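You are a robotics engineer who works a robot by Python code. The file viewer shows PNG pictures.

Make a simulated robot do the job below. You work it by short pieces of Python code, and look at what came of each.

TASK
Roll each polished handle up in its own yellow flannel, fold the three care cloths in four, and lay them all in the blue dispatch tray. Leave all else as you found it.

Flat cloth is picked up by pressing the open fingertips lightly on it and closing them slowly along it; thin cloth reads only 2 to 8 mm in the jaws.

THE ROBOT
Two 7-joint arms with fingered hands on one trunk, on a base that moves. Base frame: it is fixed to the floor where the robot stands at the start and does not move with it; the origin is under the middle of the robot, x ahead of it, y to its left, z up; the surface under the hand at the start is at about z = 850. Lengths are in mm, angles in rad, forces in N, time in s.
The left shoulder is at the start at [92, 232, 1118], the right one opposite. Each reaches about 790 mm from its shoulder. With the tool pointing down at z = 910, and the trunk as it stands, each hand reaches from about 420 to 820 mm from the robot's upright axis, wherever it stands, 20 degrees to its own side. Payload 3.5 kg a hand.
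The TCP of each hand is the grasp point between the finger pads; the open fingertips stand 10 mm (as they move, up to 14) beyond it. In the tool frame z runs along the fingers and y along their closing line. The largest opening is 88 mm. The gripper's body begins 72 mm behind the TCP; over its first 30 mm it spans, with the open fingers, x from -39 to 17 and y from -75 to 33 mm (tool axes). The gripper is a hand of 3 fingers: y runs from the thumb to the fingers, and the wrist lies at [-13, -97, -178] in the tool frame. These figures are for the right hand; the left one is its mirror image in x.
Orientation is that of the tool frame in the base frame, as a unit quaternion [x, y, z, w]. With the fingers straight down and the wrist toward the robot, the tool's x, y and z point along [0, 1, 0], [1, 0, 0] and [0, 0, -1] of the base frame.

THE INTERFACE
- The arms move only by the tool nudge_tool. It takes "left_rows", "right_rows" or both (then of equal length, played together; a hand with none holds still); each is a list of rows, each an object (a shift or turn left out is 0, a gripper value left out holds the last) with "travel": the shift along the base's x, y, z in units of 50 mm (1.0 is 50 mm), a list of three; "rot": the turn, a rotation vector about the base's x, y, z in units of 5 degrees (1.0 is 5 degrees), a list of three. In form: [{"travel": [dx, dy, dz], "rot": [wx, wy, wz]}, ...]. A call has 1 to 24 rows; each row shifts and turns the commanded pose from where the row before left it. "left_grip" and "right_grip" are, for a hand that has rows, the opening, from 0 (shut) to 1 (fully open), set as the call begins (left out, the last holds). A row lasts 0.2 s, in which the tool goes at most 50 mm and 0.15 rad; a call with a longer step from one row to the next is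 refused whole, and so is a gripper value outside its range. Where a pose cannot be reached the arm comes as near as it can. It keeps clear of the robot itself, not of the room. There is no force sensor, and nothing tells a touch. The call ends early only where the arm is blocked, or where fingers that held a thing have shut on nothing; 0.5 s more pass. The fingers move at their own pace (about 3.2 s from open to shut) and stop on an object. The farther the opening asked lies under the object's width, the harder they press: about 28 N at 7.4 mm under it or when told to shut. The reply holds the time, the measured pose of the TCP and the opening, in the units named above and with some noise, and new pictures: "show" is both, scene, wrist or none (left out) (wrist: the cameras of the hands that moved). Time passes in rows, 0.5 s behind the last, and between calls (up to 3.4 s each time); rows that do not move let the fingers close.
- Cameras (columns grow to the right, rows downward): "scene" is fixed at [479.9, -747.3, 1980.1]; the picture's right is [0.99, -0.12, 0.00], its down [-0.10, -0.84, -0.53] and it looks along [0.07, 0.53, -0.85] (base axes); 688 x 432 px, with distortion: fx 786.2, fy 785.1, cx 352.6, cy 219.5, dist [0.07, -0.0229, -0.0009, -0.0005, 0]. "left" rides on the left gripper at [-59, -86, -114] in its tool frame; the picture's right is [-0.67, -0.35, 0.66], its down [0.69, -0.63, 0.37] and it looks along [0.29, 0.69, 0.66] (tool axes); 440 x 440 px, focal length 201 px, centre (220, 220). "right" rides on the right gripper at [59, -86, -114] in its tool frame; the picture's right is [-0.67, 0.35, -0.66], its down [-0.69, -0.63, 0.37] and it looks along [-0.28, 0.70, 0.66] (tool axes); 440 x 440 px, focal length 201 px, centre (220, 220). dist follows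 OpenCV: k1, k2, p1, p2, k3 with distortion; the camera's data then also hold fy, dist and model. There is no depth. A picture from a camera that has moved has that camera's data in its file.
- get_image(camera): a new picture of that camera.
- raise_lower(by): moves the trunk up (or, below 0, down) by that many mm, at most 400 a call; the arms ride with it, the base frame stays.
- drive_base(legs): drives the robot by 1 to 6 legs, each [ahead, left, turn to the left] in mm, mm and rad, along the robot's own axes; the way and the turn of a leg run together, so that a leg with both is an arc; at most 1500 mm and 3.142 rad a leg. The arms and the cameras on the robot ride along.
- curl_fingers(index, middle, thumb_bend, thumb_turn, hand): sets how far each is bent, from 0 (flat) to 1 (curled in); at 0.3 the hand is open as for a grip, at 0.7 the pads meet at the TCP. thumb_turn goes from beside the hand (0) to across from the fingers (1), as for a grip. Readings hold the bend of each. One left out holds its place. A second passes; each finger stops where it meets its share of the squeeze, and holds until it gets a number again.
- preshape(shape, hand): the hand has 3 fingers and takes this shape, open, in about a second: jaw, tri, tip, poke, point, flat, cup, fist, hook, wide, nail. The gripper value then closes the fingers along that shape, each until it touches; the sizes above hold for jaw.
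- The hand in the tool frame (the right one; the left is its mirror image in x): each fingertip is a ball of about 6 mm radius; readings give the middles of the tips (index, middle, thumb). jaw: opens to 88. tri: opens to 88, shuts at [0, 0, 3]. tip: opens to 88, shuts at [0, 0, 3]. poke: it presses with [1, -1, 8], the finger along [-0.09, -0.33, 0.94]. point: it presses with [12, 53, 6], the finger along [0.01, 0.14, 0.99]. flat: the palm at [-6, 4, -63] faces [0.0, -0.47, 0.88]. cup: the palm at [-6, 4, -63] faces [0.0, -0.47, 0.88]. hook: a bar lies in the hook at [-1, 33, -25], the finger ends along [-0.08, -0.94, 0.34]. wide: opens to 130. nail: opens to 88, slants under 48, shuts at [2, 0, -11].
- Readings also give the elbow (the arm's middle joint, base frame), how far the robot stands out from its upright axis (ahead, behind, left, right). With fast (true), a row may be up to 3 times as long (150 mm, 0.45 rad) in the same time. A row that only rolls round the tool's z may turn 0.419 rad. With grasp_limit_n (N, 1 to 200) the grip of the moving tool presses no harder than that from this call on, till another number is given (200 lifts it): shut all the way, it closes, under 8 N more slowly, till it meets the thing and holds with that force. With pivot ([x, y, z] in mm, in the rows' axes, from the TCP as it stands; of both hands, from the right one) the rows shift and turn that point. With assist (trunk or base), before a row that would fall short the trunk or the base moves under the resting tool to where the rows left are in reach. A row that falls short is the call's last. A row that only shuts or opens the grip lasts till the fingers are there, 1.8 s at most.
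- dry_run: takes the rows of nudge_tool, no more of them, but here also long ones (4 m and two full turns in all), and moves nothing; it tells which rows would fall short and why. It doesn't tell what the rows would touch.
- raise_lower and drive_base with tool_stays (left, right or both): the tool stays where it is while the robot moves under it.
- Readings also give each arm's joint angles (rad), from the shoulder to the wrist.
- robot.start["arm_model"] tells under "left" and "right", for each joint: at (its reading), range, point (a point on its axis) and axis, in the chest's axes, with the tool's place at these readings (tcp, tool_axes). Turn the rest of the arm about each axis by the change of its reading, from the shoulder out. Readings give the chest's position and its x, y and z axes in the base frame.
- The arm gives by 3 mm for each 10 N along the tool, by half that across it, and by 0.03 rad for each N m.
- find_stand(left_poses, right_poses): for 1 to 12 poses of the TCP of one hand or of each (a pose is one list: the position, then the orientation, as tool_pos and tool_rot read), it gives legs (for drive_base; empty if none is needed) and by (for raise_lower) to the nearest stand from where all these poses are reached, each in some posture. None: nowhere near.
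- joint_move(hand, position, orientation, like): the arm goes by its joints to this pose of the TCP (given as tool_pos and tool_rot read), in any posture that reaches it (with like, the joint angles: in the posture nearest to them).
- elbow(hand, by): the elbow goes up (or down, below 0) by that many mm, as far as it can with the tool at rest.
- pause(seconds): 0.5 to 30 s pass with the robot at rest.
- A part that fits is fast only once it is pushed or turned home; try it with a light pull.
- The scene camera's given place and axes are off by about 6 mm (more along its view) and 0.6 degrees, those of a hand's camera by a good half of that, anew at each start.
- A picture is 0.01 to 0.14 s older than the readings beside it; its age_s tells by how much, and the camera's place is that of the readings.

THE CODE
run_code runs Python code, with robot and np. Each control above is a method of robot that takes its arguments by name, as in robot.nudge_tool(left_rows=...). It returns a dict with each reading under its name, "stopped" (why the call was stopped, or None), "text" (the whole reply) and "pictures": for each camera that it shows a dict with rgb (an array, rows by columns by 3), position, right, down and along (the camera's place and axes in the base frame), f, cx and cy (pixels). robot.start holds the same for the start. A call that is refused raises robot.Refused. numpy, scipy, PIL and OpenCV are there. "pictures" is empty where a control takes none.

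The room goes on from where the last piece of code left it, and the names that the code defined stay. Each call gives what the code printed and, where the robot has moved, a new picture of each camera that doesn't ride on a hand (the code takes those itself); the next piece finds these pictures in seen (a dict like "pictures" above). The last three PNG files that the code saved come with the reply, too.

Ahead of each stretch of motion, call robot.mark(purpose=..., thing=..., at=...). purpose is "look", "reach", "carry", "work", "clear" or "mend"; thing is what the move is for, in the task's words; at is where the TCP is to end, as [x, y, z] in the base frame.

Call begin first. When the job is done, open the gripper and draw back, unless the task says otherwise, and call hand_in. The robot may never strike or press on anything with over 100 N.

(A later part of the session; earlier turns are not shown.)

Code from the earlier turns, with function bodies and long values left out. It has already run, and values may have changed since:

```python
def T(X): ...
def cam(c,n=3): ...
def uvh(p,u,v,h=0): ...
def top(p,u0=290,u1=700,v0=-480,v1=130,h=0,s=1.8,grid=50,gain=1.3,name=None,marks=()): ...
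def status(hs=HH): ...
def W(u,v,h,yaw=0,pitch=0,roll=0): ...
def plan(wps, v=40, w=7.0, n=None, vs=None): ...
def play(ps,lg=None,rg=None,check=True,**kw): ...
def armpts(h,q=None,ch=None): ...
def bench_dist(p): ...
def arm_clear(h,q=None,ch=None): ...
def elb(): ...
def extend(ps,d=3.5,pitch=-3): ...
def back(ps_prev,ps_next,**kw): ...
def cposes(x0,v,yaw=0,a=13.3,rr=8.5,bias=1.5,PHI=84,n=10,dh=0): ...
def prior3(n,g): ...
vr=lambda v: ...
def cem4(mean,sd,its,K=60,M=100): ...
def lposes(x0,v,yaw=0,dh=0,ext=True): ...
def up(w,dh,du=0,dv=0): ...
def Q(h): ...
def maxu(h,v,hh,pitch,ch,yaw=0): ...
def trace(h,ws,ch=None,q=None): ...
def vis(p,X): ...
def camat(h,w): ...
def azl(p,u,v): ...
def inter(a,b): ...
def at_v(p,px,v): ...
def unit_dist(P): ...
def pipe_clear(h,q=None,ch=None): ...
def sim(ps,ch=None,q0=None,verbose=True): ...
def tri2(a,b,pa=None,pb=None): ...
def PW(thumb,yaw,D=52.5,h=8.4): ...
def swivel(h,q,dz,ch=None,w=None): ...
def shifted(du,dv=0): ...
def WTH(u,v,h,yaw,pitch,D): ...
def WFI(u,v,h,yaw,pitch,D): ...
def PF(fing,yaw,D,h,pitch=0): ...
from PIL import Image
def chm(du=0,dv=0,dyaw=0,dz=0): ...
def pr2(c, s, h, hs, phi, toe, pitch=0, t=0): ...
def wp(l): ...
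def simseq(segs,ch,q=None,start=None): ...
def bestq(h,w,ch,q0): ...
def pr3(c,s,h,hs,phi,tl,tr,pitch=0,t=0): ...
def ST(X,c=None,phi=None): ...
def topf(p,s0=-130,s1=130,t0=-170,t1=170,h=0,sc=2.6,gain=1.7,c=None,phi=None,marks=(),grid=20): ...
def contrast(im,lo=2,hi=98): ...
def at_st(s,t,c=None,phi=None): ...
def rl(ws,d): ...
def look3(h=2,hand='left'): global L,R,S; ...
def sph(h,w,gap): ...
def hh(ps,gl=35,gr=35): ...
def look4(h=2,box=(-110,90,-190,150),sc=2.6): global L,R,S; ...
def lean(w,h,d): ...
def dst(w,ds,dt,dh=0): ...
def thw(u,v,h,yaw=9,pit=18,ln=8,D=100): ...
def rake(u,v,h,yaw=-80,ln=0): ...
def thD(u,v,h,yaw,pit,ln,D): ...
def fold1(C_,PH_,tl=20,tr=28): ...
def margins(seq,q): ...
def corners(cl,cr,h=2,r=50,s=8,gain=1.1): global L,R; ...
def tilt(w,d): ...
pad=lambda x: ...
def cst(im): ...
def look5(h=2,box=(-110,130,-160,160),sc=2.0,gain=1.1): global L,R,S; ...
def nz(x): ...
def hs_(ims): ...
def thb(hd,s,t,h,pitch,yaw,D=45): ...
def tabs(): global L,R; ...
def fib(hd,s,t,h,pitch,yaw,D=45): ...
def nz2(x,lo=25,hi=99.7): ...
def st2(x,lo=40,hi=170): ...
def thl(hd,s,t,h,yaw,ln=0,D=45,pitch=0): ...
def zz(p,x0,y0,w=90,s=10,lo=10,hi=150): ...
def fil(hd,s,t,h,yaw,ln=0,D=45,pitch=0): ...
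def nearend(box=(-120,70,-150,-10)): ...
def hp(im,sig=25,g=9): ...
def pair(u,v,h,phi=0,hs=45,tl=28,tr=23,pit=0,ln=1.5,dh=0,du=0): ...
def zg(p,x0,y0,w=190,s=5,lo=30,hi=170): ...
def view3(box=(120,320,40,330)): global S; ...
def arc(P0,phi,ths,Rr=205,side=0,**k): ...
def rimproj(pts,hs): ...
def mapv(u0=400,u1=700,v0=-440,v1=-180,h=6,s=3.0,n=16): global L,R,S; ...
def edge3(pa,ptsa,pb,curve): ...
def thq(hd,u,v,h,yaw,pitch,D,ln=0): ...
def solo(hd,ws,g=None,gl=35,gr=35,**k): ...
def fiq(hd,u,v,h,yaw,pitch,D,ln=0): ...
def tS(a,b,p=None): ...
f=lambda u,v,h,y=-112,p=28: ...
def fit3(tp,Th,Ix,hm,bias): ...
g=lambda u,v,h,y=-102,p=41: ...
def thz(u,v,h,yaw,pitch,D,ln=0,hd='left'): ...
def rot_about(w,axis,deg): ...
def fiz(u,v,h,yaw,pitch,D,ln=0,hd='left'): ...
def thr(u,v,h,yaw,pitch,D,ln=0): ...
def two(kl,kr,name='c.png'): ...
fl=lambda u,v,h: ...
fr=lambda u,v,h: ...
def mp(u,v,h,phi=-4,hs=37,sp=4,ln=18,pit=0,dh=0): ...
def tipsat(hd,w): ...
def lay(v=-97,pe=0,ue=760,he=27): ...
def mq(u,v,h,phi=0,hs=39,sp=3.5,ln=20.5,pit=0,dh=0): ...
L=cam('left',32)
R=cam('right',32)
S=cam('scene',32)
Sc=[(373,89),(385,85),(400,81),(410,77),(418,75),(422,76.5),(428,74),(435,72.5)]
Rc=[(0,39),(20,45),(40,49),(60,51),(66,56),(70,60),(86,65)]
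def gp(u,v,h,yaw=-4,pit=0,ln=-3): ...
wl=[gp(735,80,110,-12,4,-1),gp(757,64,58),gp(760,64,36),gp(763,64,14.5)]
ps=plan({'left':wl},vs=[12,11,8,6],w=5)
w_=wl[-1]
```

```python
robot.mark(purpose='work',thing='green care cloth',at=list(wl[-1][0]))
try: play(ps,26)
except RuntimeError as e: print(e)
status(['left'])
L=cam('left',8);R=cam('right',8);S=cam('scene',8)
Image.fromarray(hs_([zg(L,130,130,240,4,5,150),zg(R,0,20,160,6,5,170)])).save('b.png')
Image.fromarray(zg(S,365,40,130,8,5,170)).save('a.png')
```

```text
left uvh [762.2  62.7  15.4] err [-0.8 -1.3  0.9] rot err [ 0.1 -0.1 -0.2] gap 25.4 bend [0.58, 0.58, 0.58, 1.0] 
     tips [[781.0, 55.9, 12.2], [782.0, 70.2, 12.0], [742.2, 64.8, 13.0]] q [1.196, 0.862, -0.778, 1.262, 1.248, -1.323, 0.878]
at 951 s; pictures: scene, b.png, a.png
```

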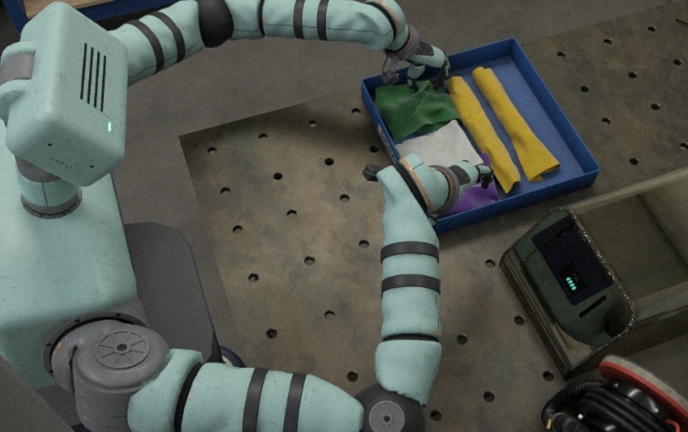

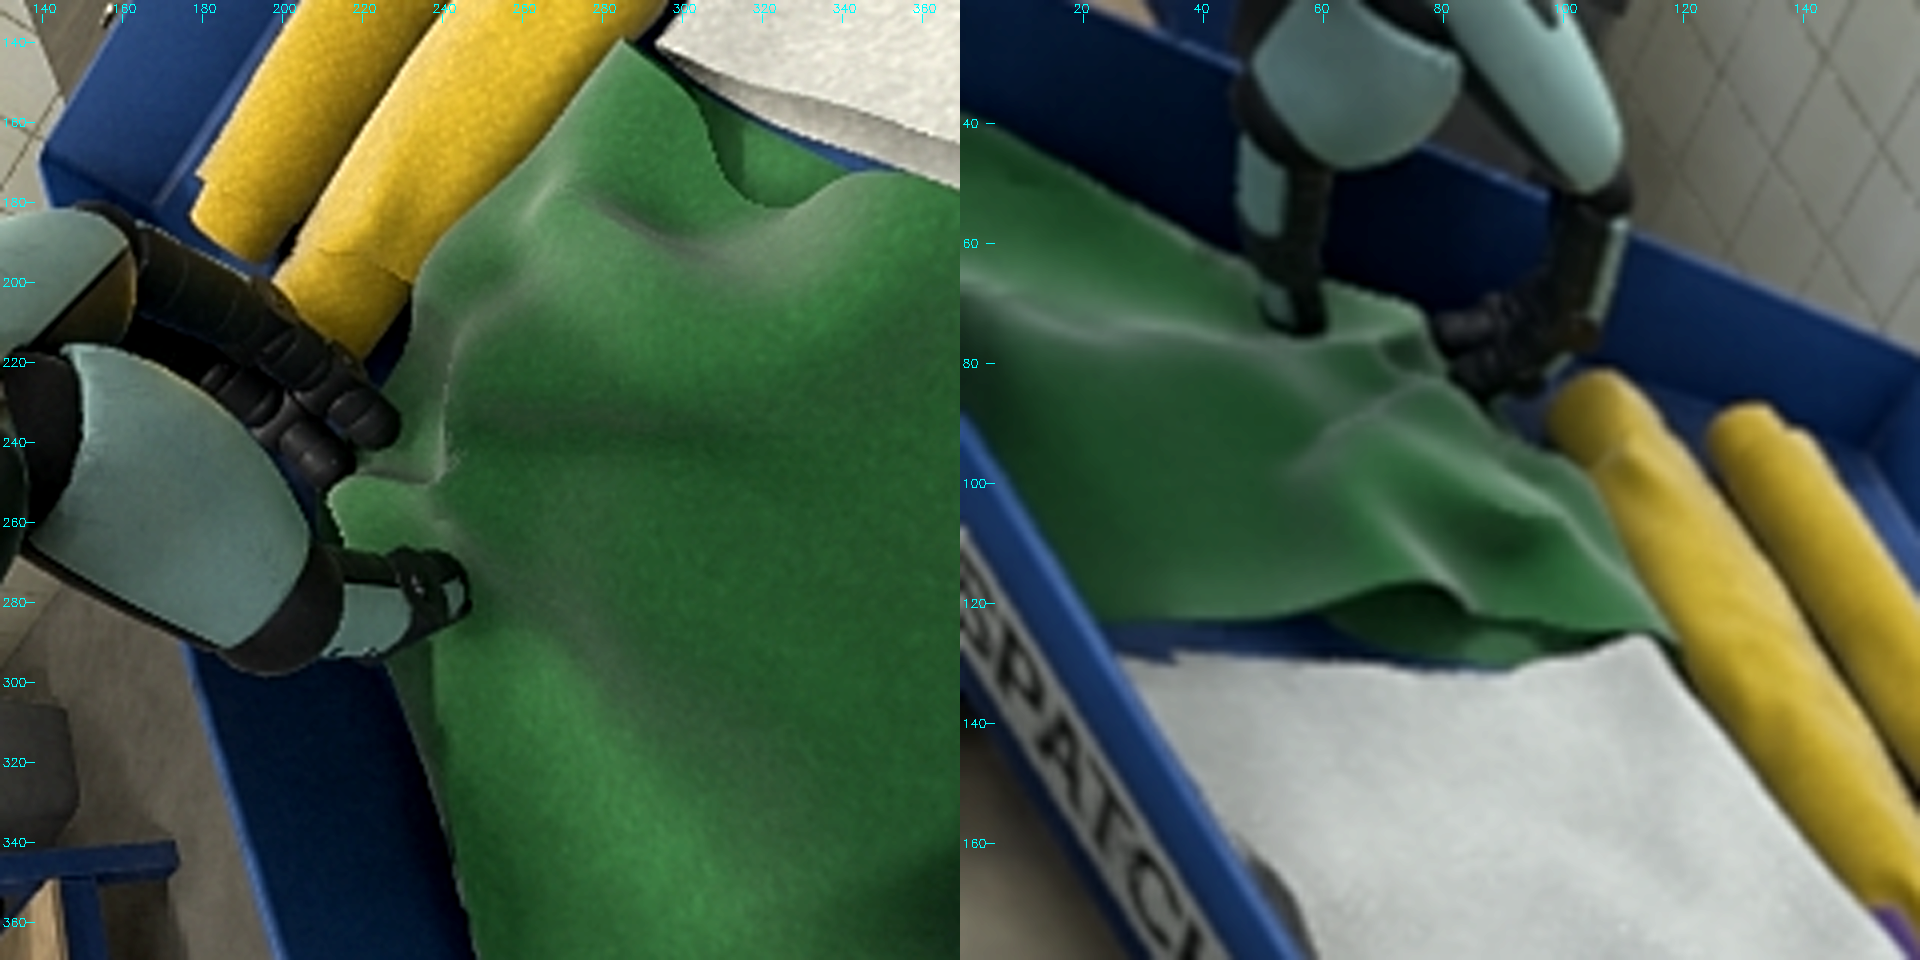

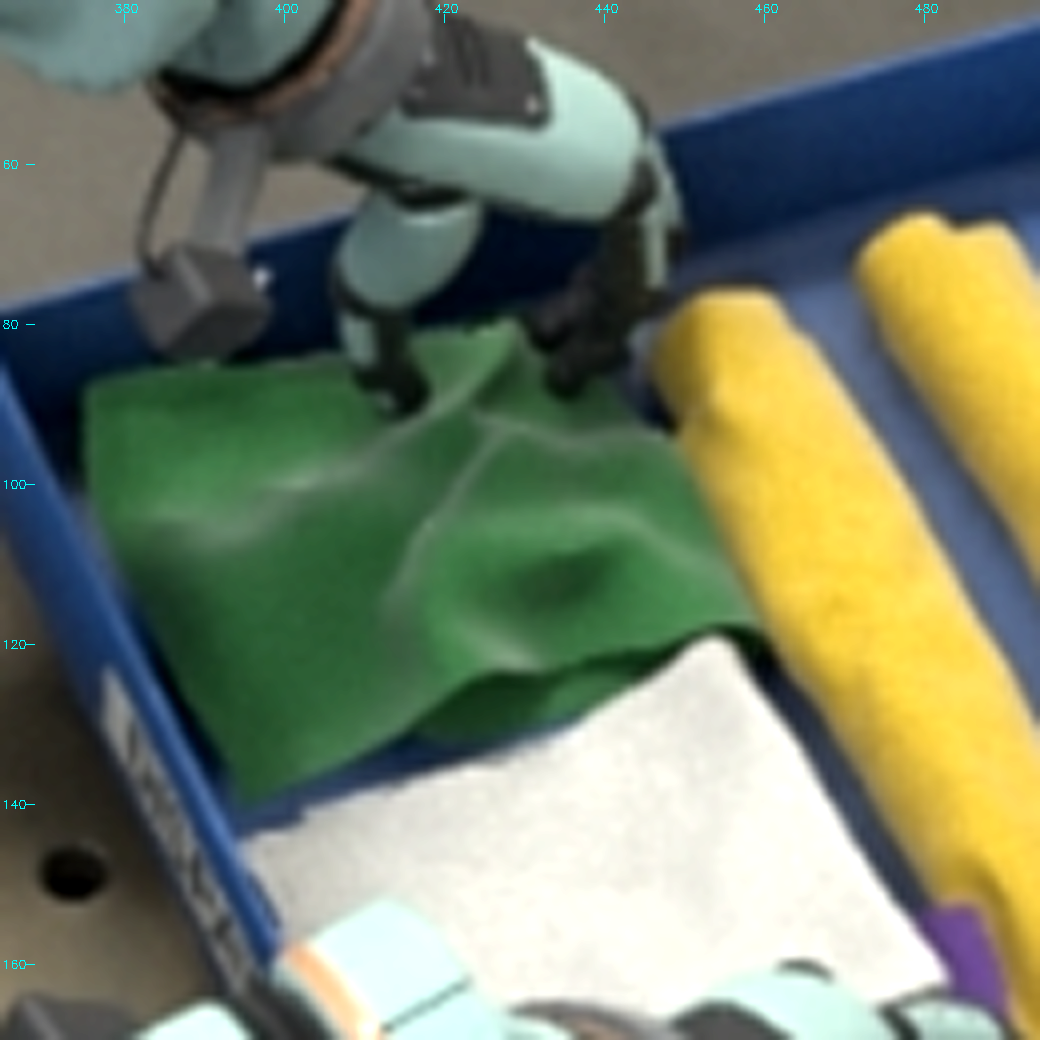

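```python
wl=[gp(760,66,24),gp(750,68,62)]
ps=plan({'left':wl},vs=[5,12],w=5)
robot.mark(purpose='clear',thing='green care cloth',at=list(wl[-1][0]))
try: play(ps,40)
except RuntimeError as e: print(e)
status(['left'])
L=cam('left',12);R=cam('right',12);S=cam('scene',12)
Image.fromarray(hs_([zg(L,170,130,240,4,5,150),zg(R,0,20,160,6,5,170)])).save('b.png')
Image.fromarray(zg(S,365,40,130,8,5,170)).save('a.png')
```

```text
left uvh [749.5  66.7  62.1] err [-0.5 -1.3  0.1] rot err [ 0.1 -0.1 -0.2] gap 40.3 bend [0.52, 0.52, 0.52, 1.0] 
     tips [[775.2, 59.7, 58.8], [776.4, 74.5, 59.9], [722.1, 68.9, 59.6]] q [1.23, 0.935, -0.749, 1.368, 1.342, -1.445, 0.942]
at 953 s; pictures: scene, b.png, a.png
```

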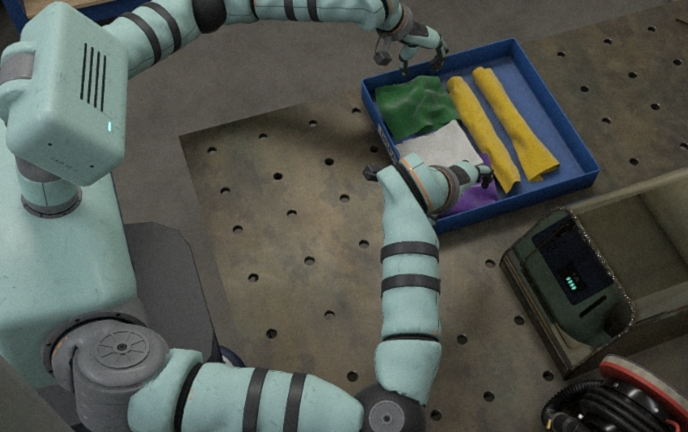

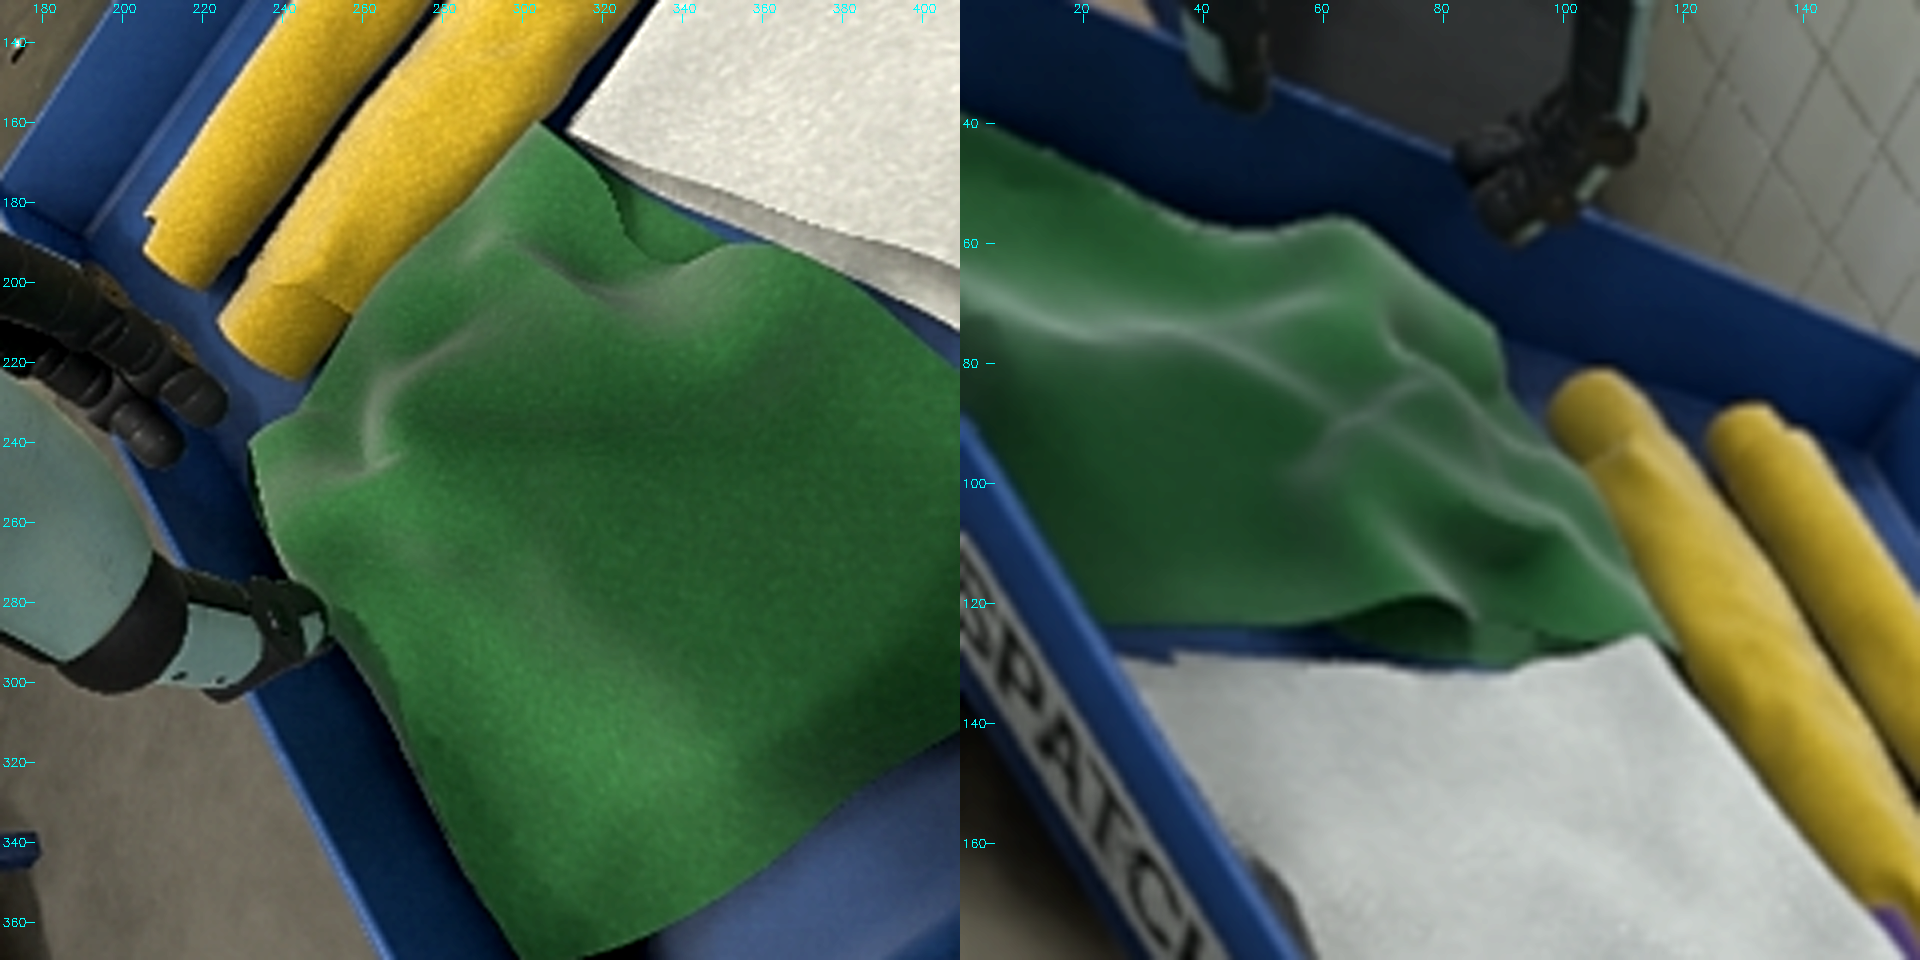

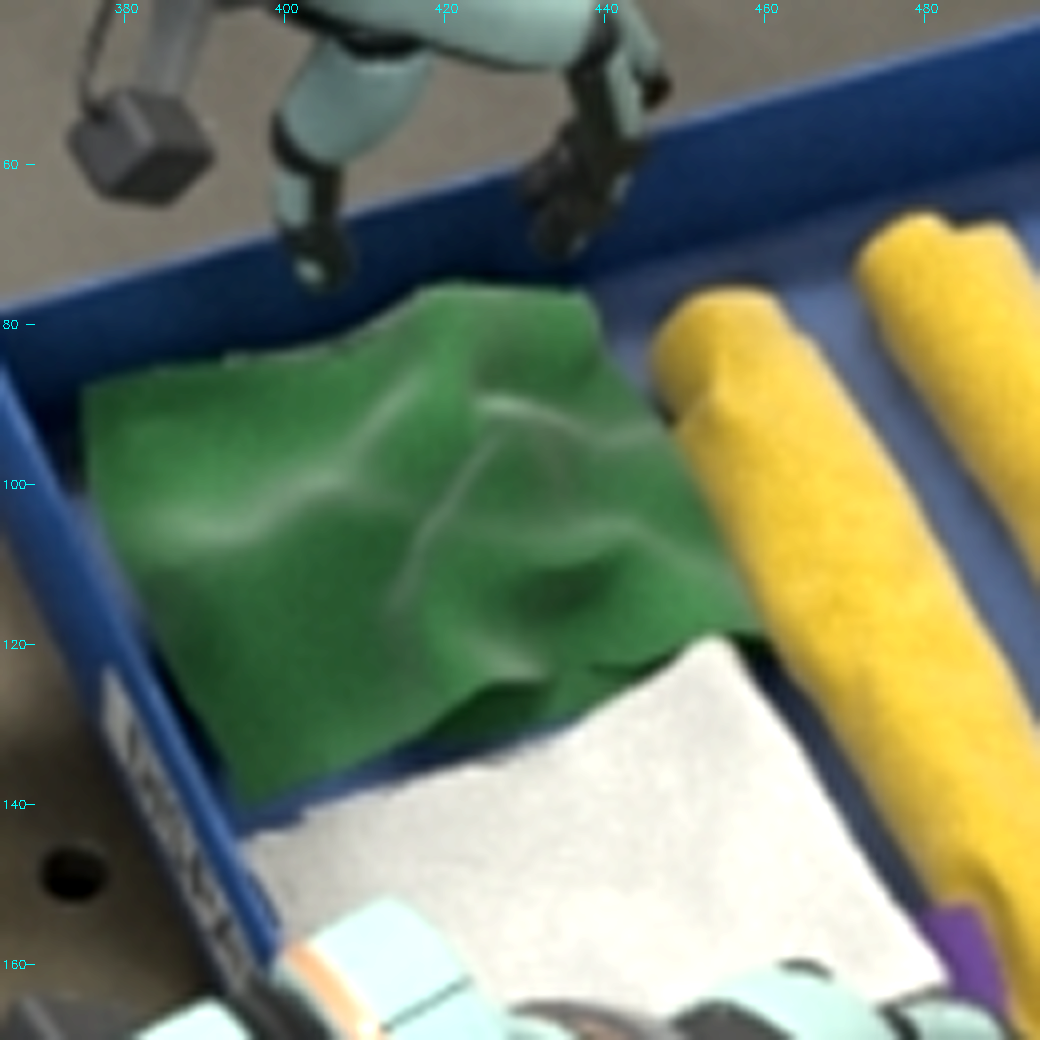

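```python
Sc=[(375,88),(392,85),(403,84),(410,80),(417,75.5),(423,74.5),(430,76),(437,76)]
Lp=[(301,370),(285,340),(270,308),(255,287),(243,275),(237,262),(233,250),(232,240)]
print('left edge L/S',edge3(L,Lp,S,Sc))
Rc=[(0,39),(20,47),(35,56),(48,58),(56,57),(63,55),(70,60),(78,68),(88,73)]
print('left edge L/R',edge3(L,Lp[1:],R,Rc))
print('junction',tS((266,244),(424,89.5)),tri2((266,244),(68,70)))
print('ridge',tS((264,228),(428,92)),tri2((268,224),(77,82)))
print('right bump',tS((352,191),(428,124.5)),tri2((352,191),(77,119)))
print('far right',tS((304,160),(460,119)),tri2((304,160),(119,127)))
print('near right',uvh(S,395,140,6),'near left',uvh(S,375,88,20))
k=dict(u0=640,u1=860,v0=-70,v1=110,h=18,s=4,grid=20,gain=1.4)
Image.fromarray(hs_([top(L,**k),top(S,**k)])).save('c.png')
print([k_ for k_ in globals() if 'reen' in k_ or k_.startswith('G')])
```

```text
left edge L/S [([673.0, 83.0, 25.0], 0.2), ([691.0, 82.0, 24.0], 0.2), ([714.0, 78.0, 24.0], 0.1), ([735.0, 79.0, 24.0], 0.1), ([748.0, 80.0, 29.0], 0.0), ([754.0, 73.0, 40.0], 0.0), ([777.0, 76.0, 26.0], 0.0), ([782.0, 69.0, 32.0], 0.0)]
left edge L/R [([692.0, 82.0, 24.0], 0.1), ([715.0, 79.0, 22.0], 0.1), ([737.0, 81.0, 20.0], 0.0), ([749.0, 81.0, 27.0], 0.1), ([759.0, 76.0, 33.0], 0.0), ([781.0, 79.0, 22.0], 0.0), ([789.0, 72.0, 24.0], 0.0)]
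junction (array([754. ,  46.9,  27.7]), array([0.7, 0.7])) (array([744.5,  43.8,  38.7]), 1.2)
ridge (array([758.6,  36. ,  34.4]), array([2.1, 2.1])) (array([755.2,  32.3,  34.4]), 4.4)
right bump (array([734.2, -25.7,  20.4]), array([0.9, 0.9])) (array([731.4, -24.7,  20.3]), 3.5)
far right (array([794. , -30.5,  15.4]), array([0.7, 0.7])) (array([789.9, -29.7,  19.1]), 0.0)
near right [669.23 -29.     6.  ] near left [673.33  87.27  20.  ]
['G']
at 953 s; pictures: c.png
```

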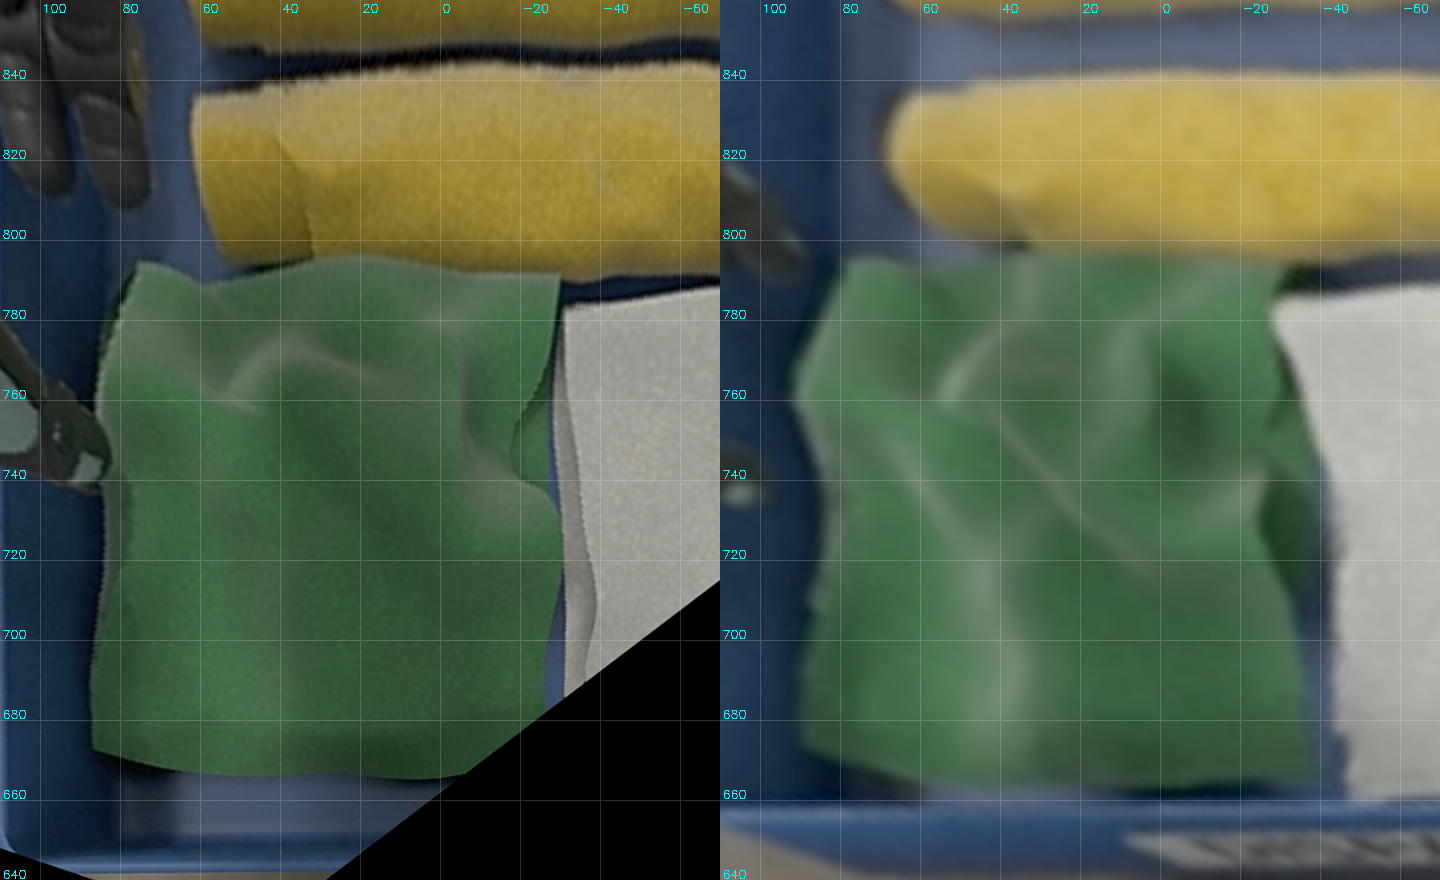

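```python
wl=[gp(745,46,48,ln=-1),gp(744,43,26,ln=-1),gp(744,43,13,ln=-1)]
ps=plan({'left':wl},vs=[7,7,6],w=5);print(len(ps['left']));sim(ps)
print([ (T(p).round().tolist(),r) for p,r in sph('left',wl[-1],58)])
robot.mark(purpose='reach',thing='green care cloth',at=list(wl[-1][0]))
try:
    play(ps,58);status(['left'])
    robot.mark(purpose='work',thing='green care cloth',at=list(gp(738,43,13)[0]))
    play({'left':[gp(741.5,43,12.8,ln=-1),gp(739,43,12.6,ln=-1),gp(738,43,12.5,ln=-1)]},70)
except RuntimeError as e: print(e)
status(['left'])
L=cam('left',8);R=cam('right',8);S=cam('scene',8)
Image.fromarray(hs_([zg(L,170,130,270,3,5,150),zg(R,0,20,160,6,5,170)])).save('b.png')
Image.fromarray(zg(S,365,40,130,8,5,170)).save('a.png')
```

```text
11
left 11 err 0 margin 1.14 bench 178 pipe 893 dq 0.02 q [ 1.17  0.87 -0.79  1.36  1.24 -1.34  0.97] elbow [399. 201. 170.]
[([646.0, -14.0, 134.0], 22), ([650.0, 12.0, 147.0], 12), ([729.0, 48.0, 98.0], 27), ([690.0, 53.0, 133.0], 36), ([648.0, 60.0, 191.0], 48), ([791.0, 39.0, 51.0], 14), ([764.0, 43.0, 78.0], 20), ([780.0, 43.0, 13.0], 13), ([709.0, 45.0, 13.0], 7), ([704.0, 45.0, 58.0], 13)]
left uvh [743.6  41.7  14.3] err [-0.4 -1.3  1.3] rot err [-0.2  0.1 -0. ] gap 57.4 bend [0.44, 0.44, 0.44, 0.99] 
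     tips [[776.9, 34.0, 11.5], [779.4, 48.9, 11.2], [707.6, 44.5, 11.8]] q [1.159, 0.876, -0.77, 1.375, 1.25, -1.356, 0.979]
left uvh [737.4  41.5  14. ] err [-0.6 -1.5  1.5] rot err [-0.2 -0.2 -0. ] gap 71.6 bend [0.39, 0.39, 0.37, 0.99] 
     tips [[777.2, 34.0, 9.9], [778.1, 49.3, 11.2], [696.3, 44.2, 10.9]] q [1.143, 0.892, -0.768, 1.415, 1.243, -1.361, 1.005]
at 957 s; pictures: scene, b.png, a.png
```

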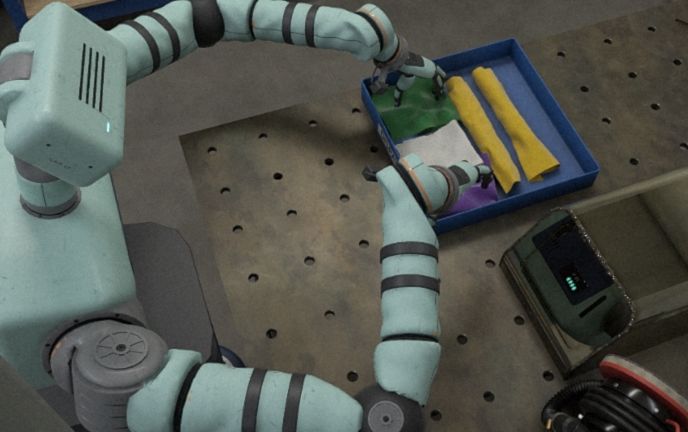

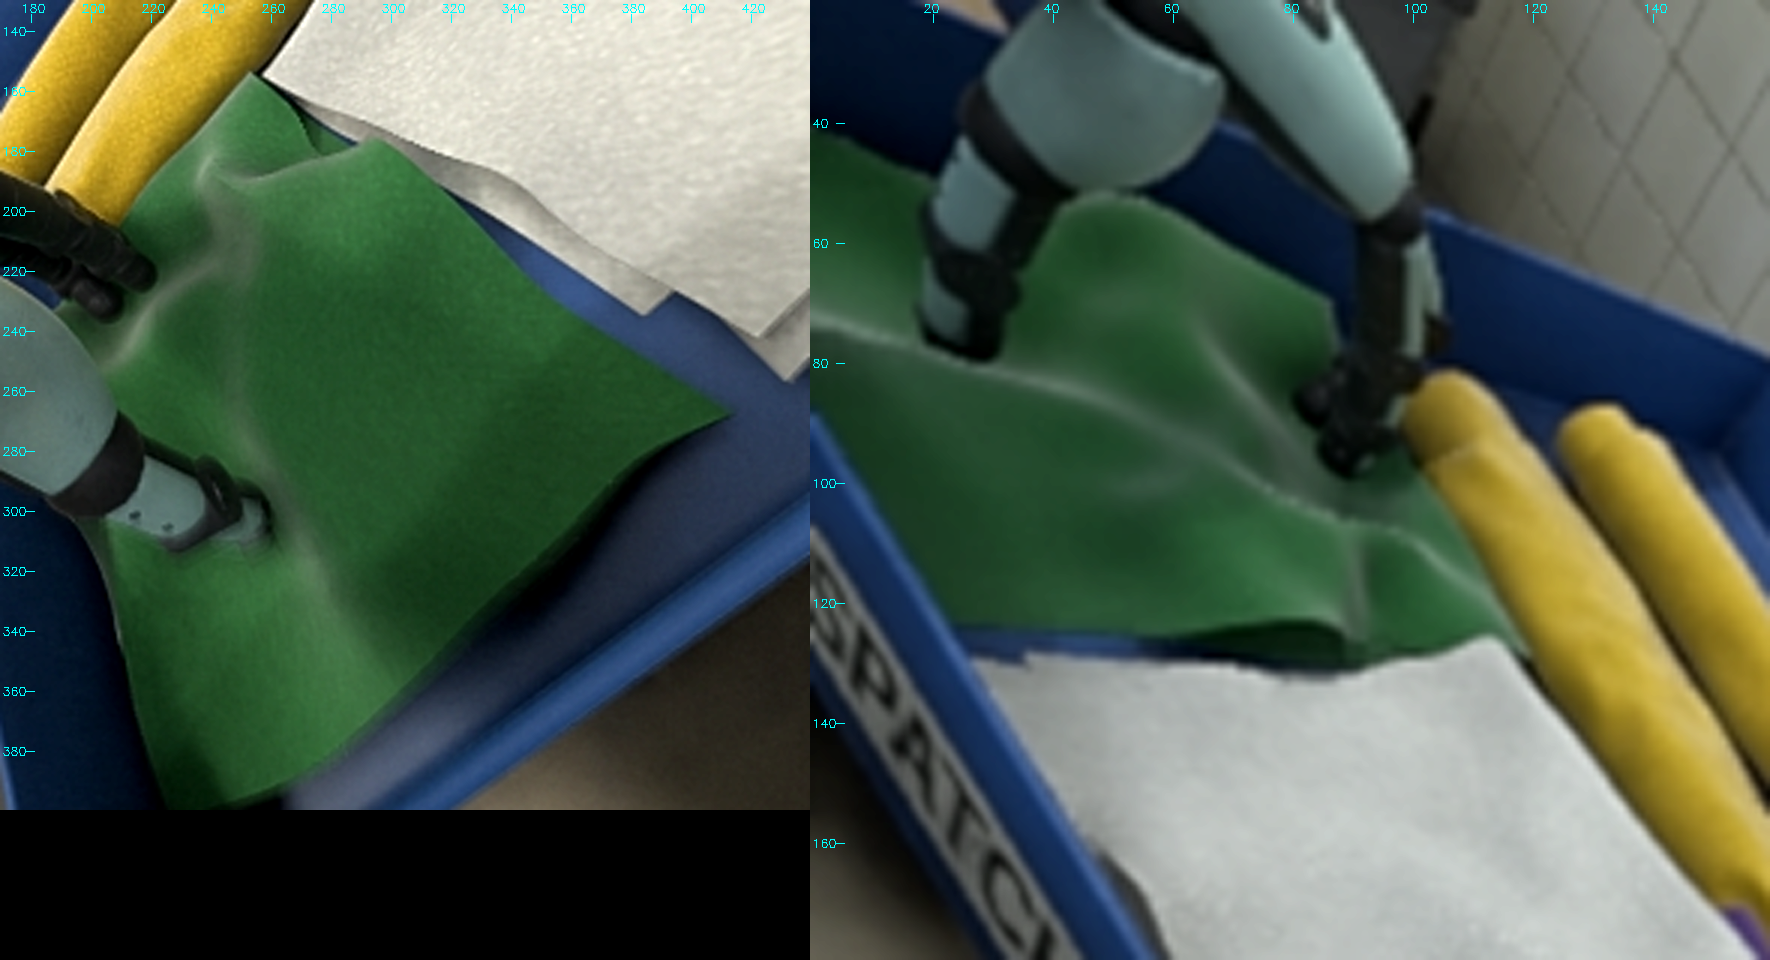

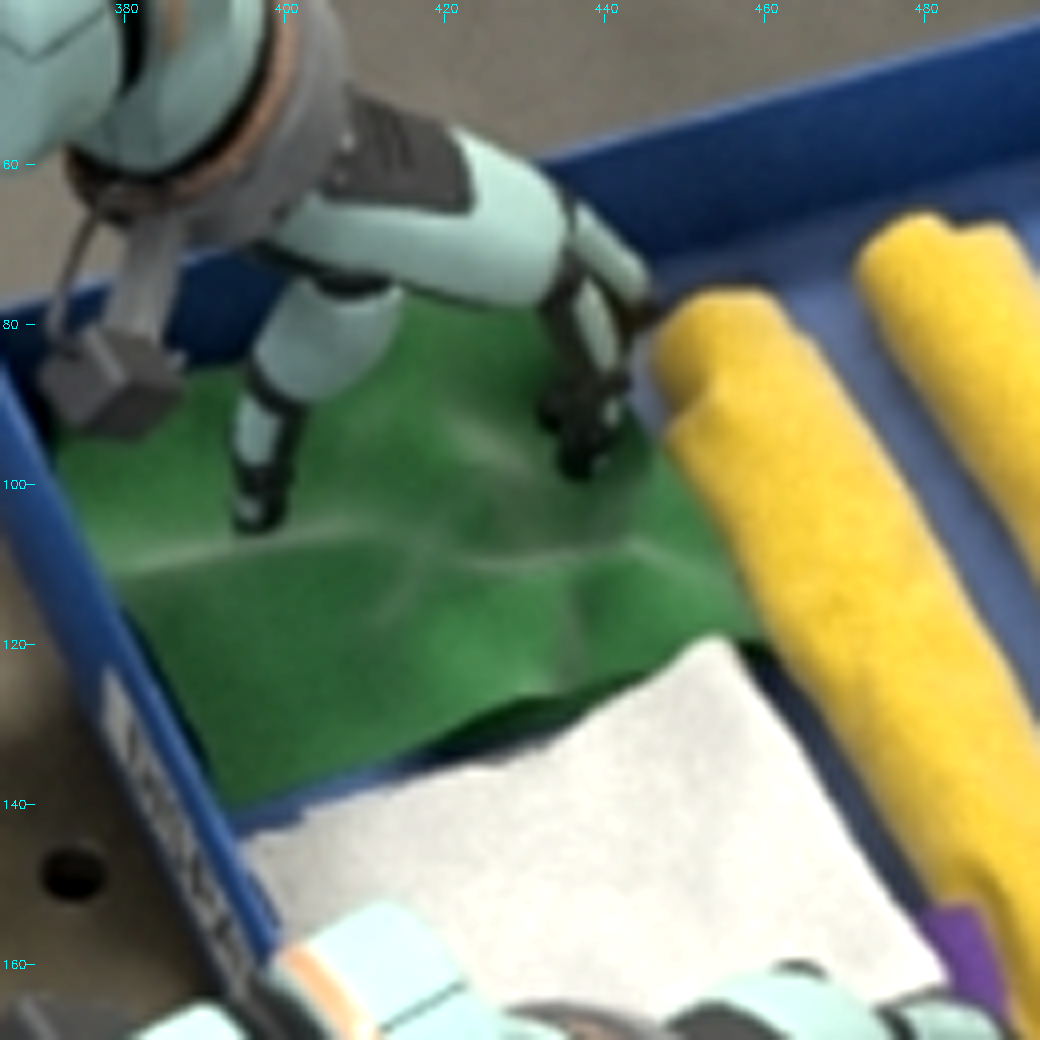

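```python
wl=[gp(738,43,26,ln=-1),gp(734,55,70,ln=-1)]
ps=plan({'left':wl},vs=[6,14],w=5)
robot.mark(purpose='clear',thing='green care cloth',at=list(wl[-1][0]))
try: play(ps)
except RuntimeError as e: print(e)
status(['left'])
L=cam('left',12);R=cam('right',12);S=cam('scene',12)
Image.fromarray(hs_([zg(L,170,130,240,4,5,150),zg(R,0,20,160,6,5,170)])).save('b.png')
Image.fromarray(zg(S,365,40,130,8,5,170)).save('a.png')
k=dict(u0=640,u1=860,v0=-70,v1=110,h=18,s=4,grid=20,gain=1.4)
Image.fromarray(hs_([top(L,**k),top(S,**k)])).save('c.png')
```

```text
STOPPED stopped in row 4 (left hand): the held thing left the tool; the commanded pose is now the measured one
time_s: 957.7
left_tool_pos: [709.5, 205.5, 882.8]
left_tool_rot: [0.651, 0.759, 0.005, -0.005]
left_finger_gap: 69.2
left_shape: jaw
left_bend: [0.38, 0.39, 0.39, 0.99]
left_fingertips: [[-5.1, 40.6, 2.3], [10.5, 41.1, 3.0], [-0.1, -42.3, 1.5]]
left_joint angles: [1.169, 0.909, -0.757, 1.429, 1.286, -1.407, 1.014]
left_elbow: [338.1, 290.0, 1029.0]
right_tool_pos: [708.2, -117.8, 1000.9]
right_tool_rot: [0.461, 0.884, 0.065, 0.034]
right_finger_gap: 82.3
right_shape: jaw
right_bend: [0.3, 0.3, 0.35, 0.98]
right_fingertips: [[4.8, 49.2, 2.2], [-10.0, 50.2, 2.7], [-0.1, -49.9, 1.1]]
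right_joint angles: [1.508, 0.904, -0.977, 1.806, 1.412, -1.466, 1.288]
right_elbow: [544.0, -472.0, 1107.0]
left joints allow a turn about the tool's z of: [1.396, -1.745]
trunk travel left (down, up): [-185.0, 269.0]
robot x, y, heading: [113.6, -179.0, 0.223]
stands out: [730.0, 230.0, 490.0, 450.0]
chest position: [145.2, -173.2, 1105.7]
chest axes: [[0.9567, 0.2163, -0.195], [-0.2206, 0.9754, -0.0004], [0.1901, 0.0434, 0.9808]]
stopped in row 4 (left hand): the held thing left the tool; the commanded pose is now the measured one
stopped
left uvh [737.4  43.2  32.3] err [0. 0. 0.] rot err [0. 0. 0.] gap 69.2 bend [0.38, 0.39, 0.39, 0.99] 
     tips [[777.5, 35.3, 30.0], [779.1, 50.8, 29.5], [695.2, 46.1, 30.8]] q [1.169, 0.909, -0.757, 1.429, 1.286, -1.407, 1.014]
at 958 s; pictures: scene, b.png, a.png, c.png
```

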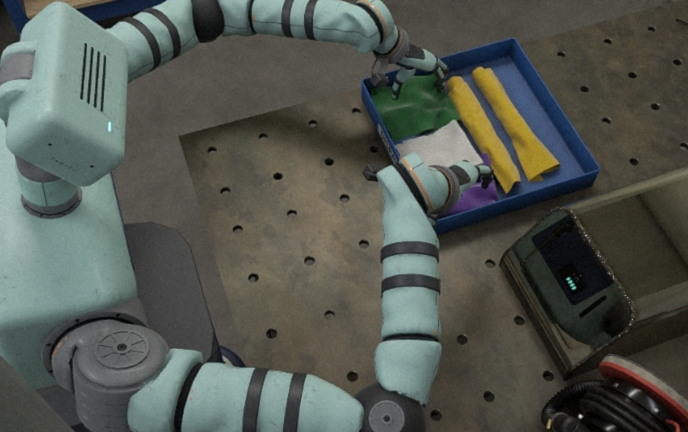

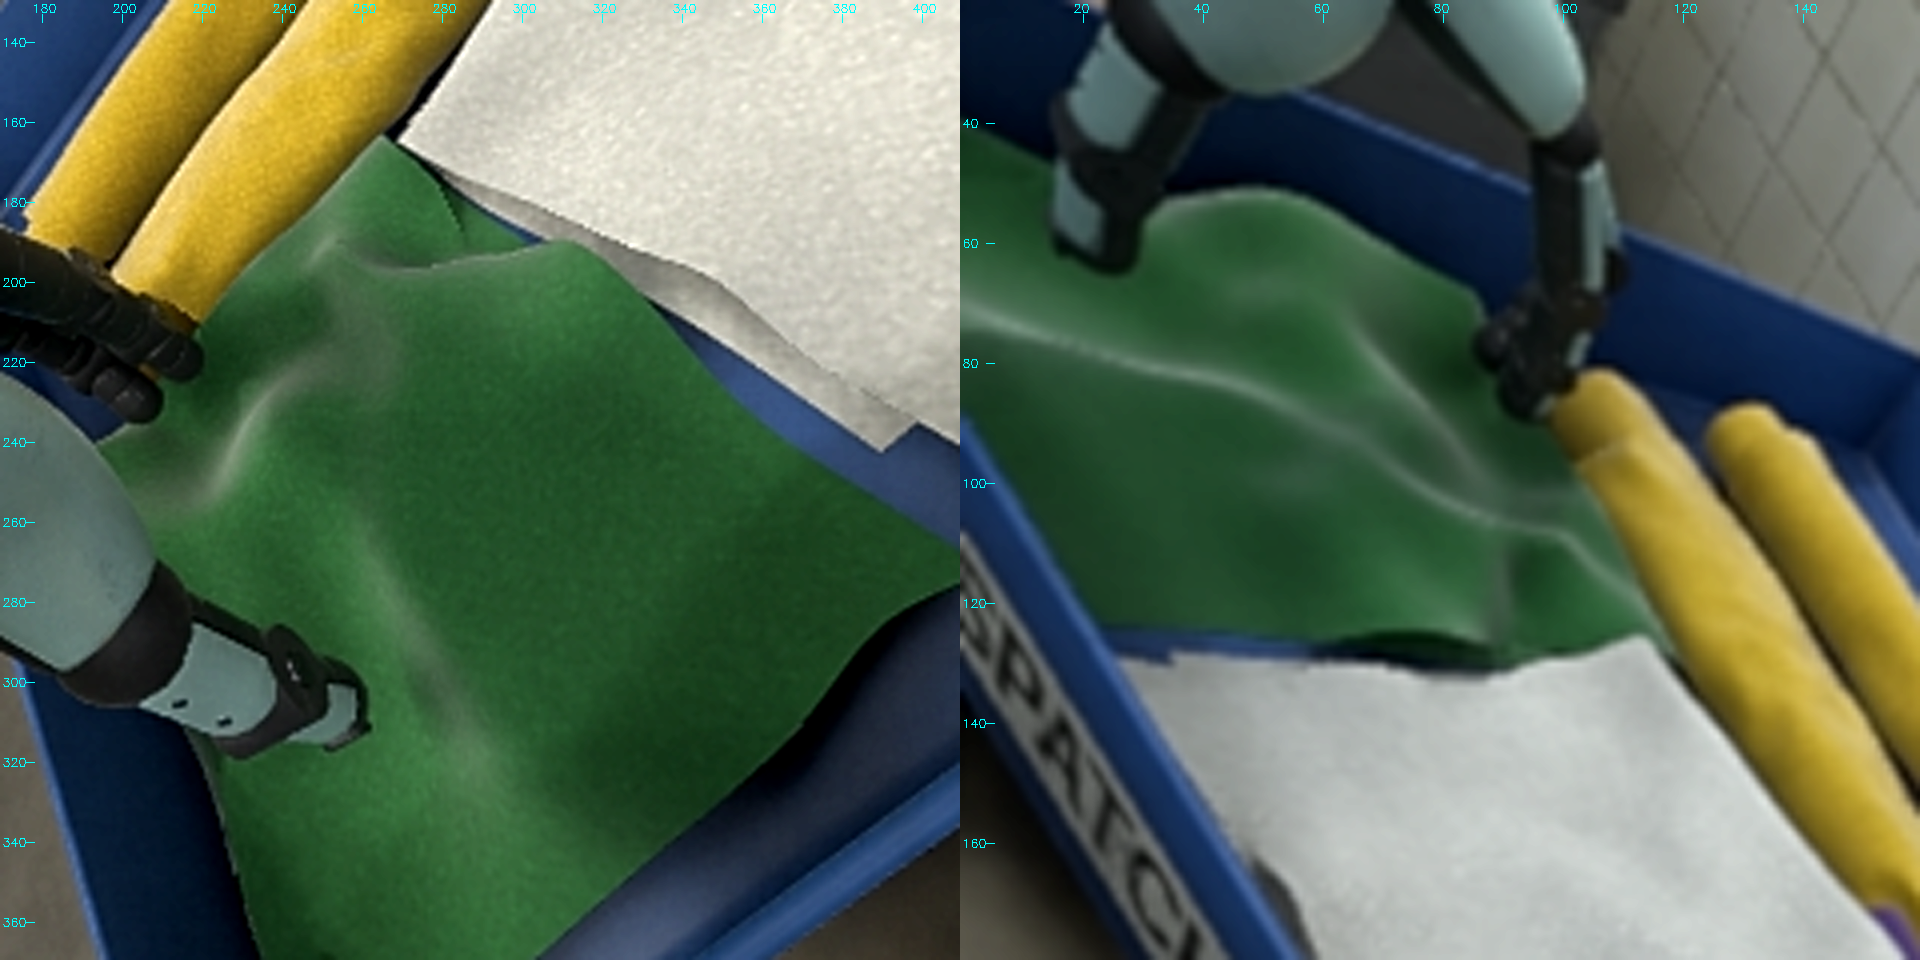

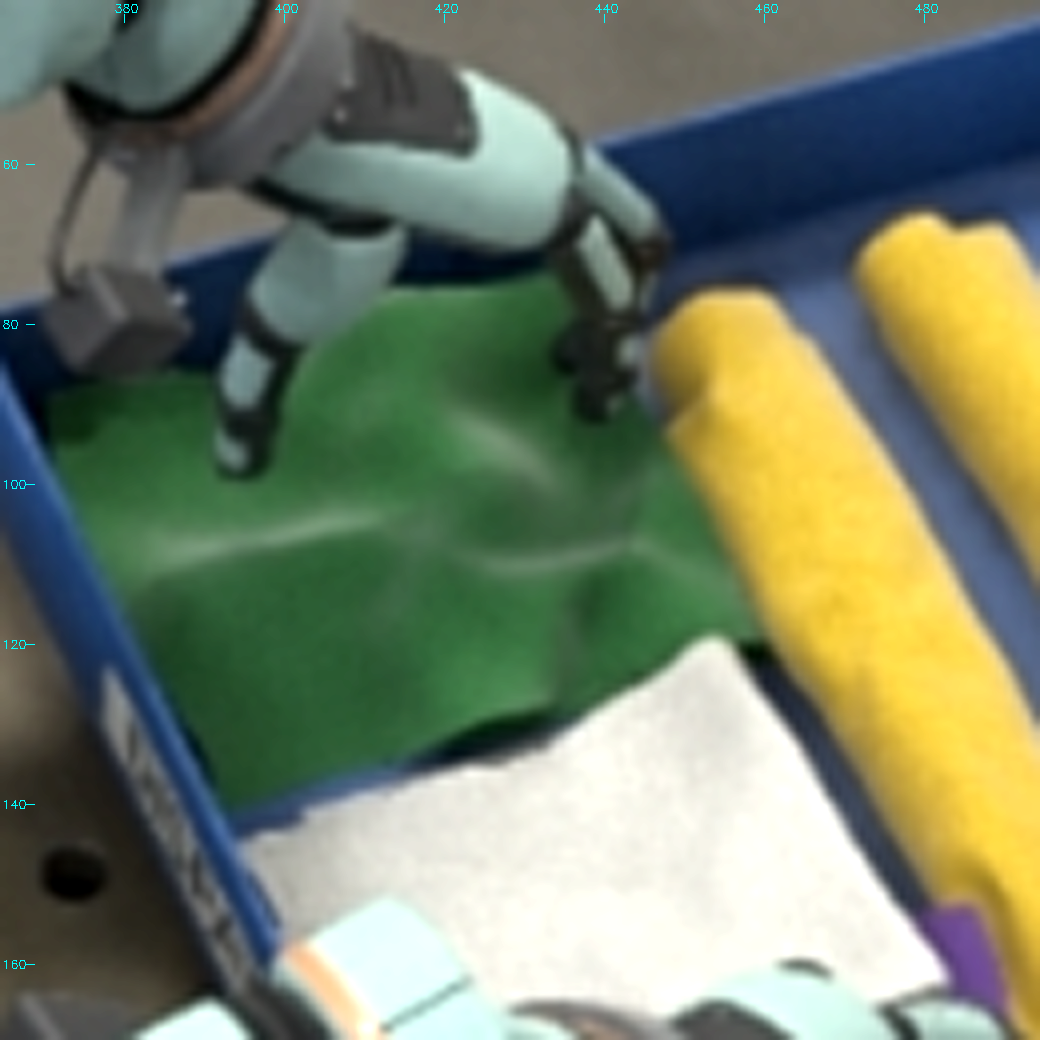

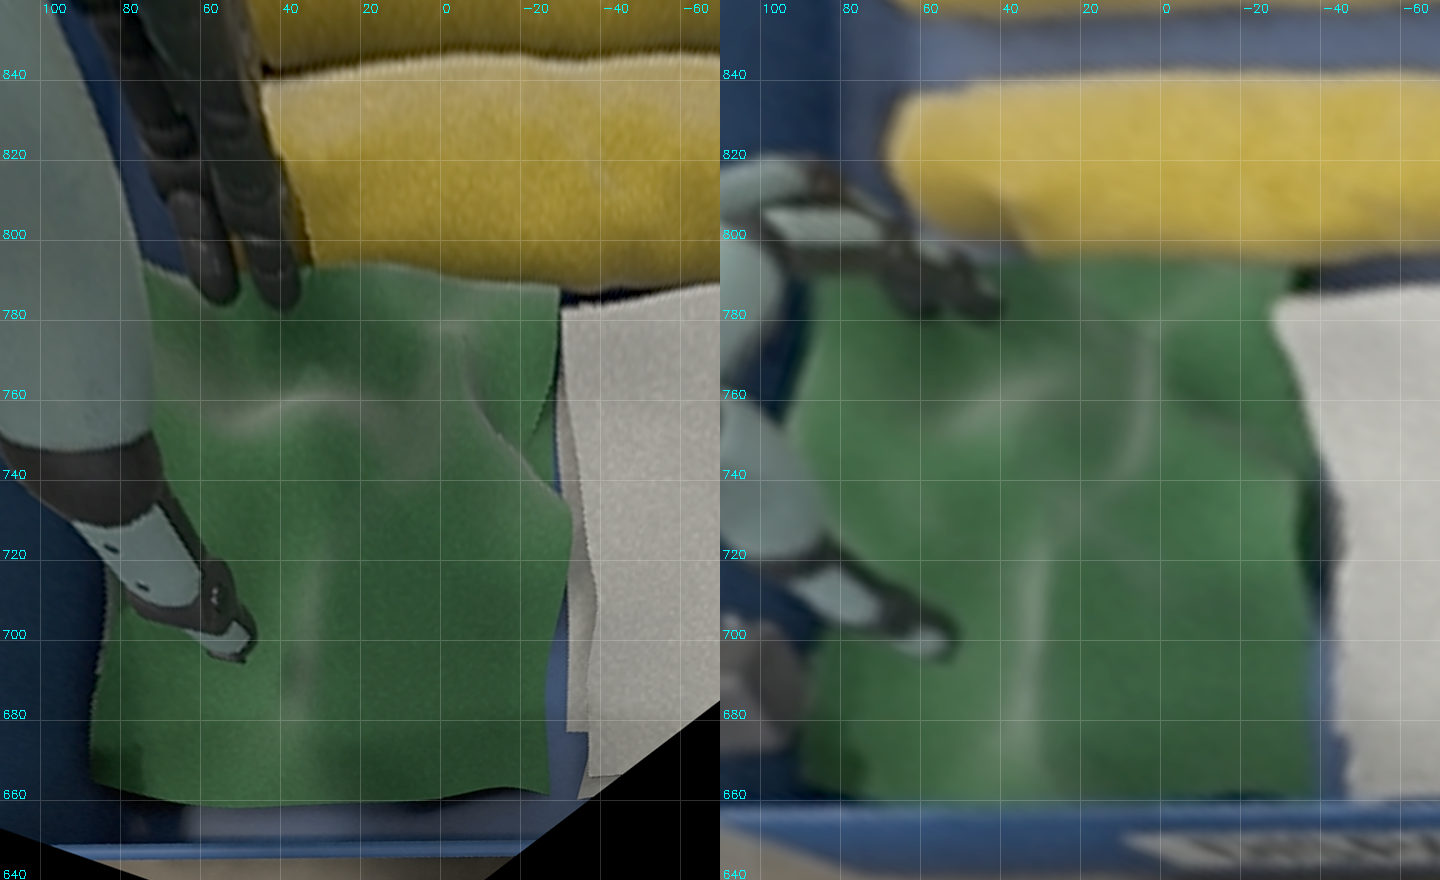

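```python
Sc=[(404,84),(408,78),(412,75.7),(418,75.5),(425,75.5),(432,74)]
print(edge3(R,[(33,53),(42,51.5),(50,50.7),(58,53),(66,58),(76,64),(85,68)],S,Sc))
print('near left',uvh(S,371,89,20))
```

```text
[([725.0, 80.0, 20.0], 3.2), ([723.0, 66.0, 37.0], 0.0), ([739.0, 81.0, 32.0], 0.0), ([748.0, 80.0, 33.0], 0.0), ([759.0, 79.0, 31.0], 0.1), ([773.0, 79.0, 28.0], 0.1), ([783.0, 75.0, 29.0], 1.5)]
near left [665.47  87.43  20.  ]
at 958 s; pictures: none, as the robot has not moved
```

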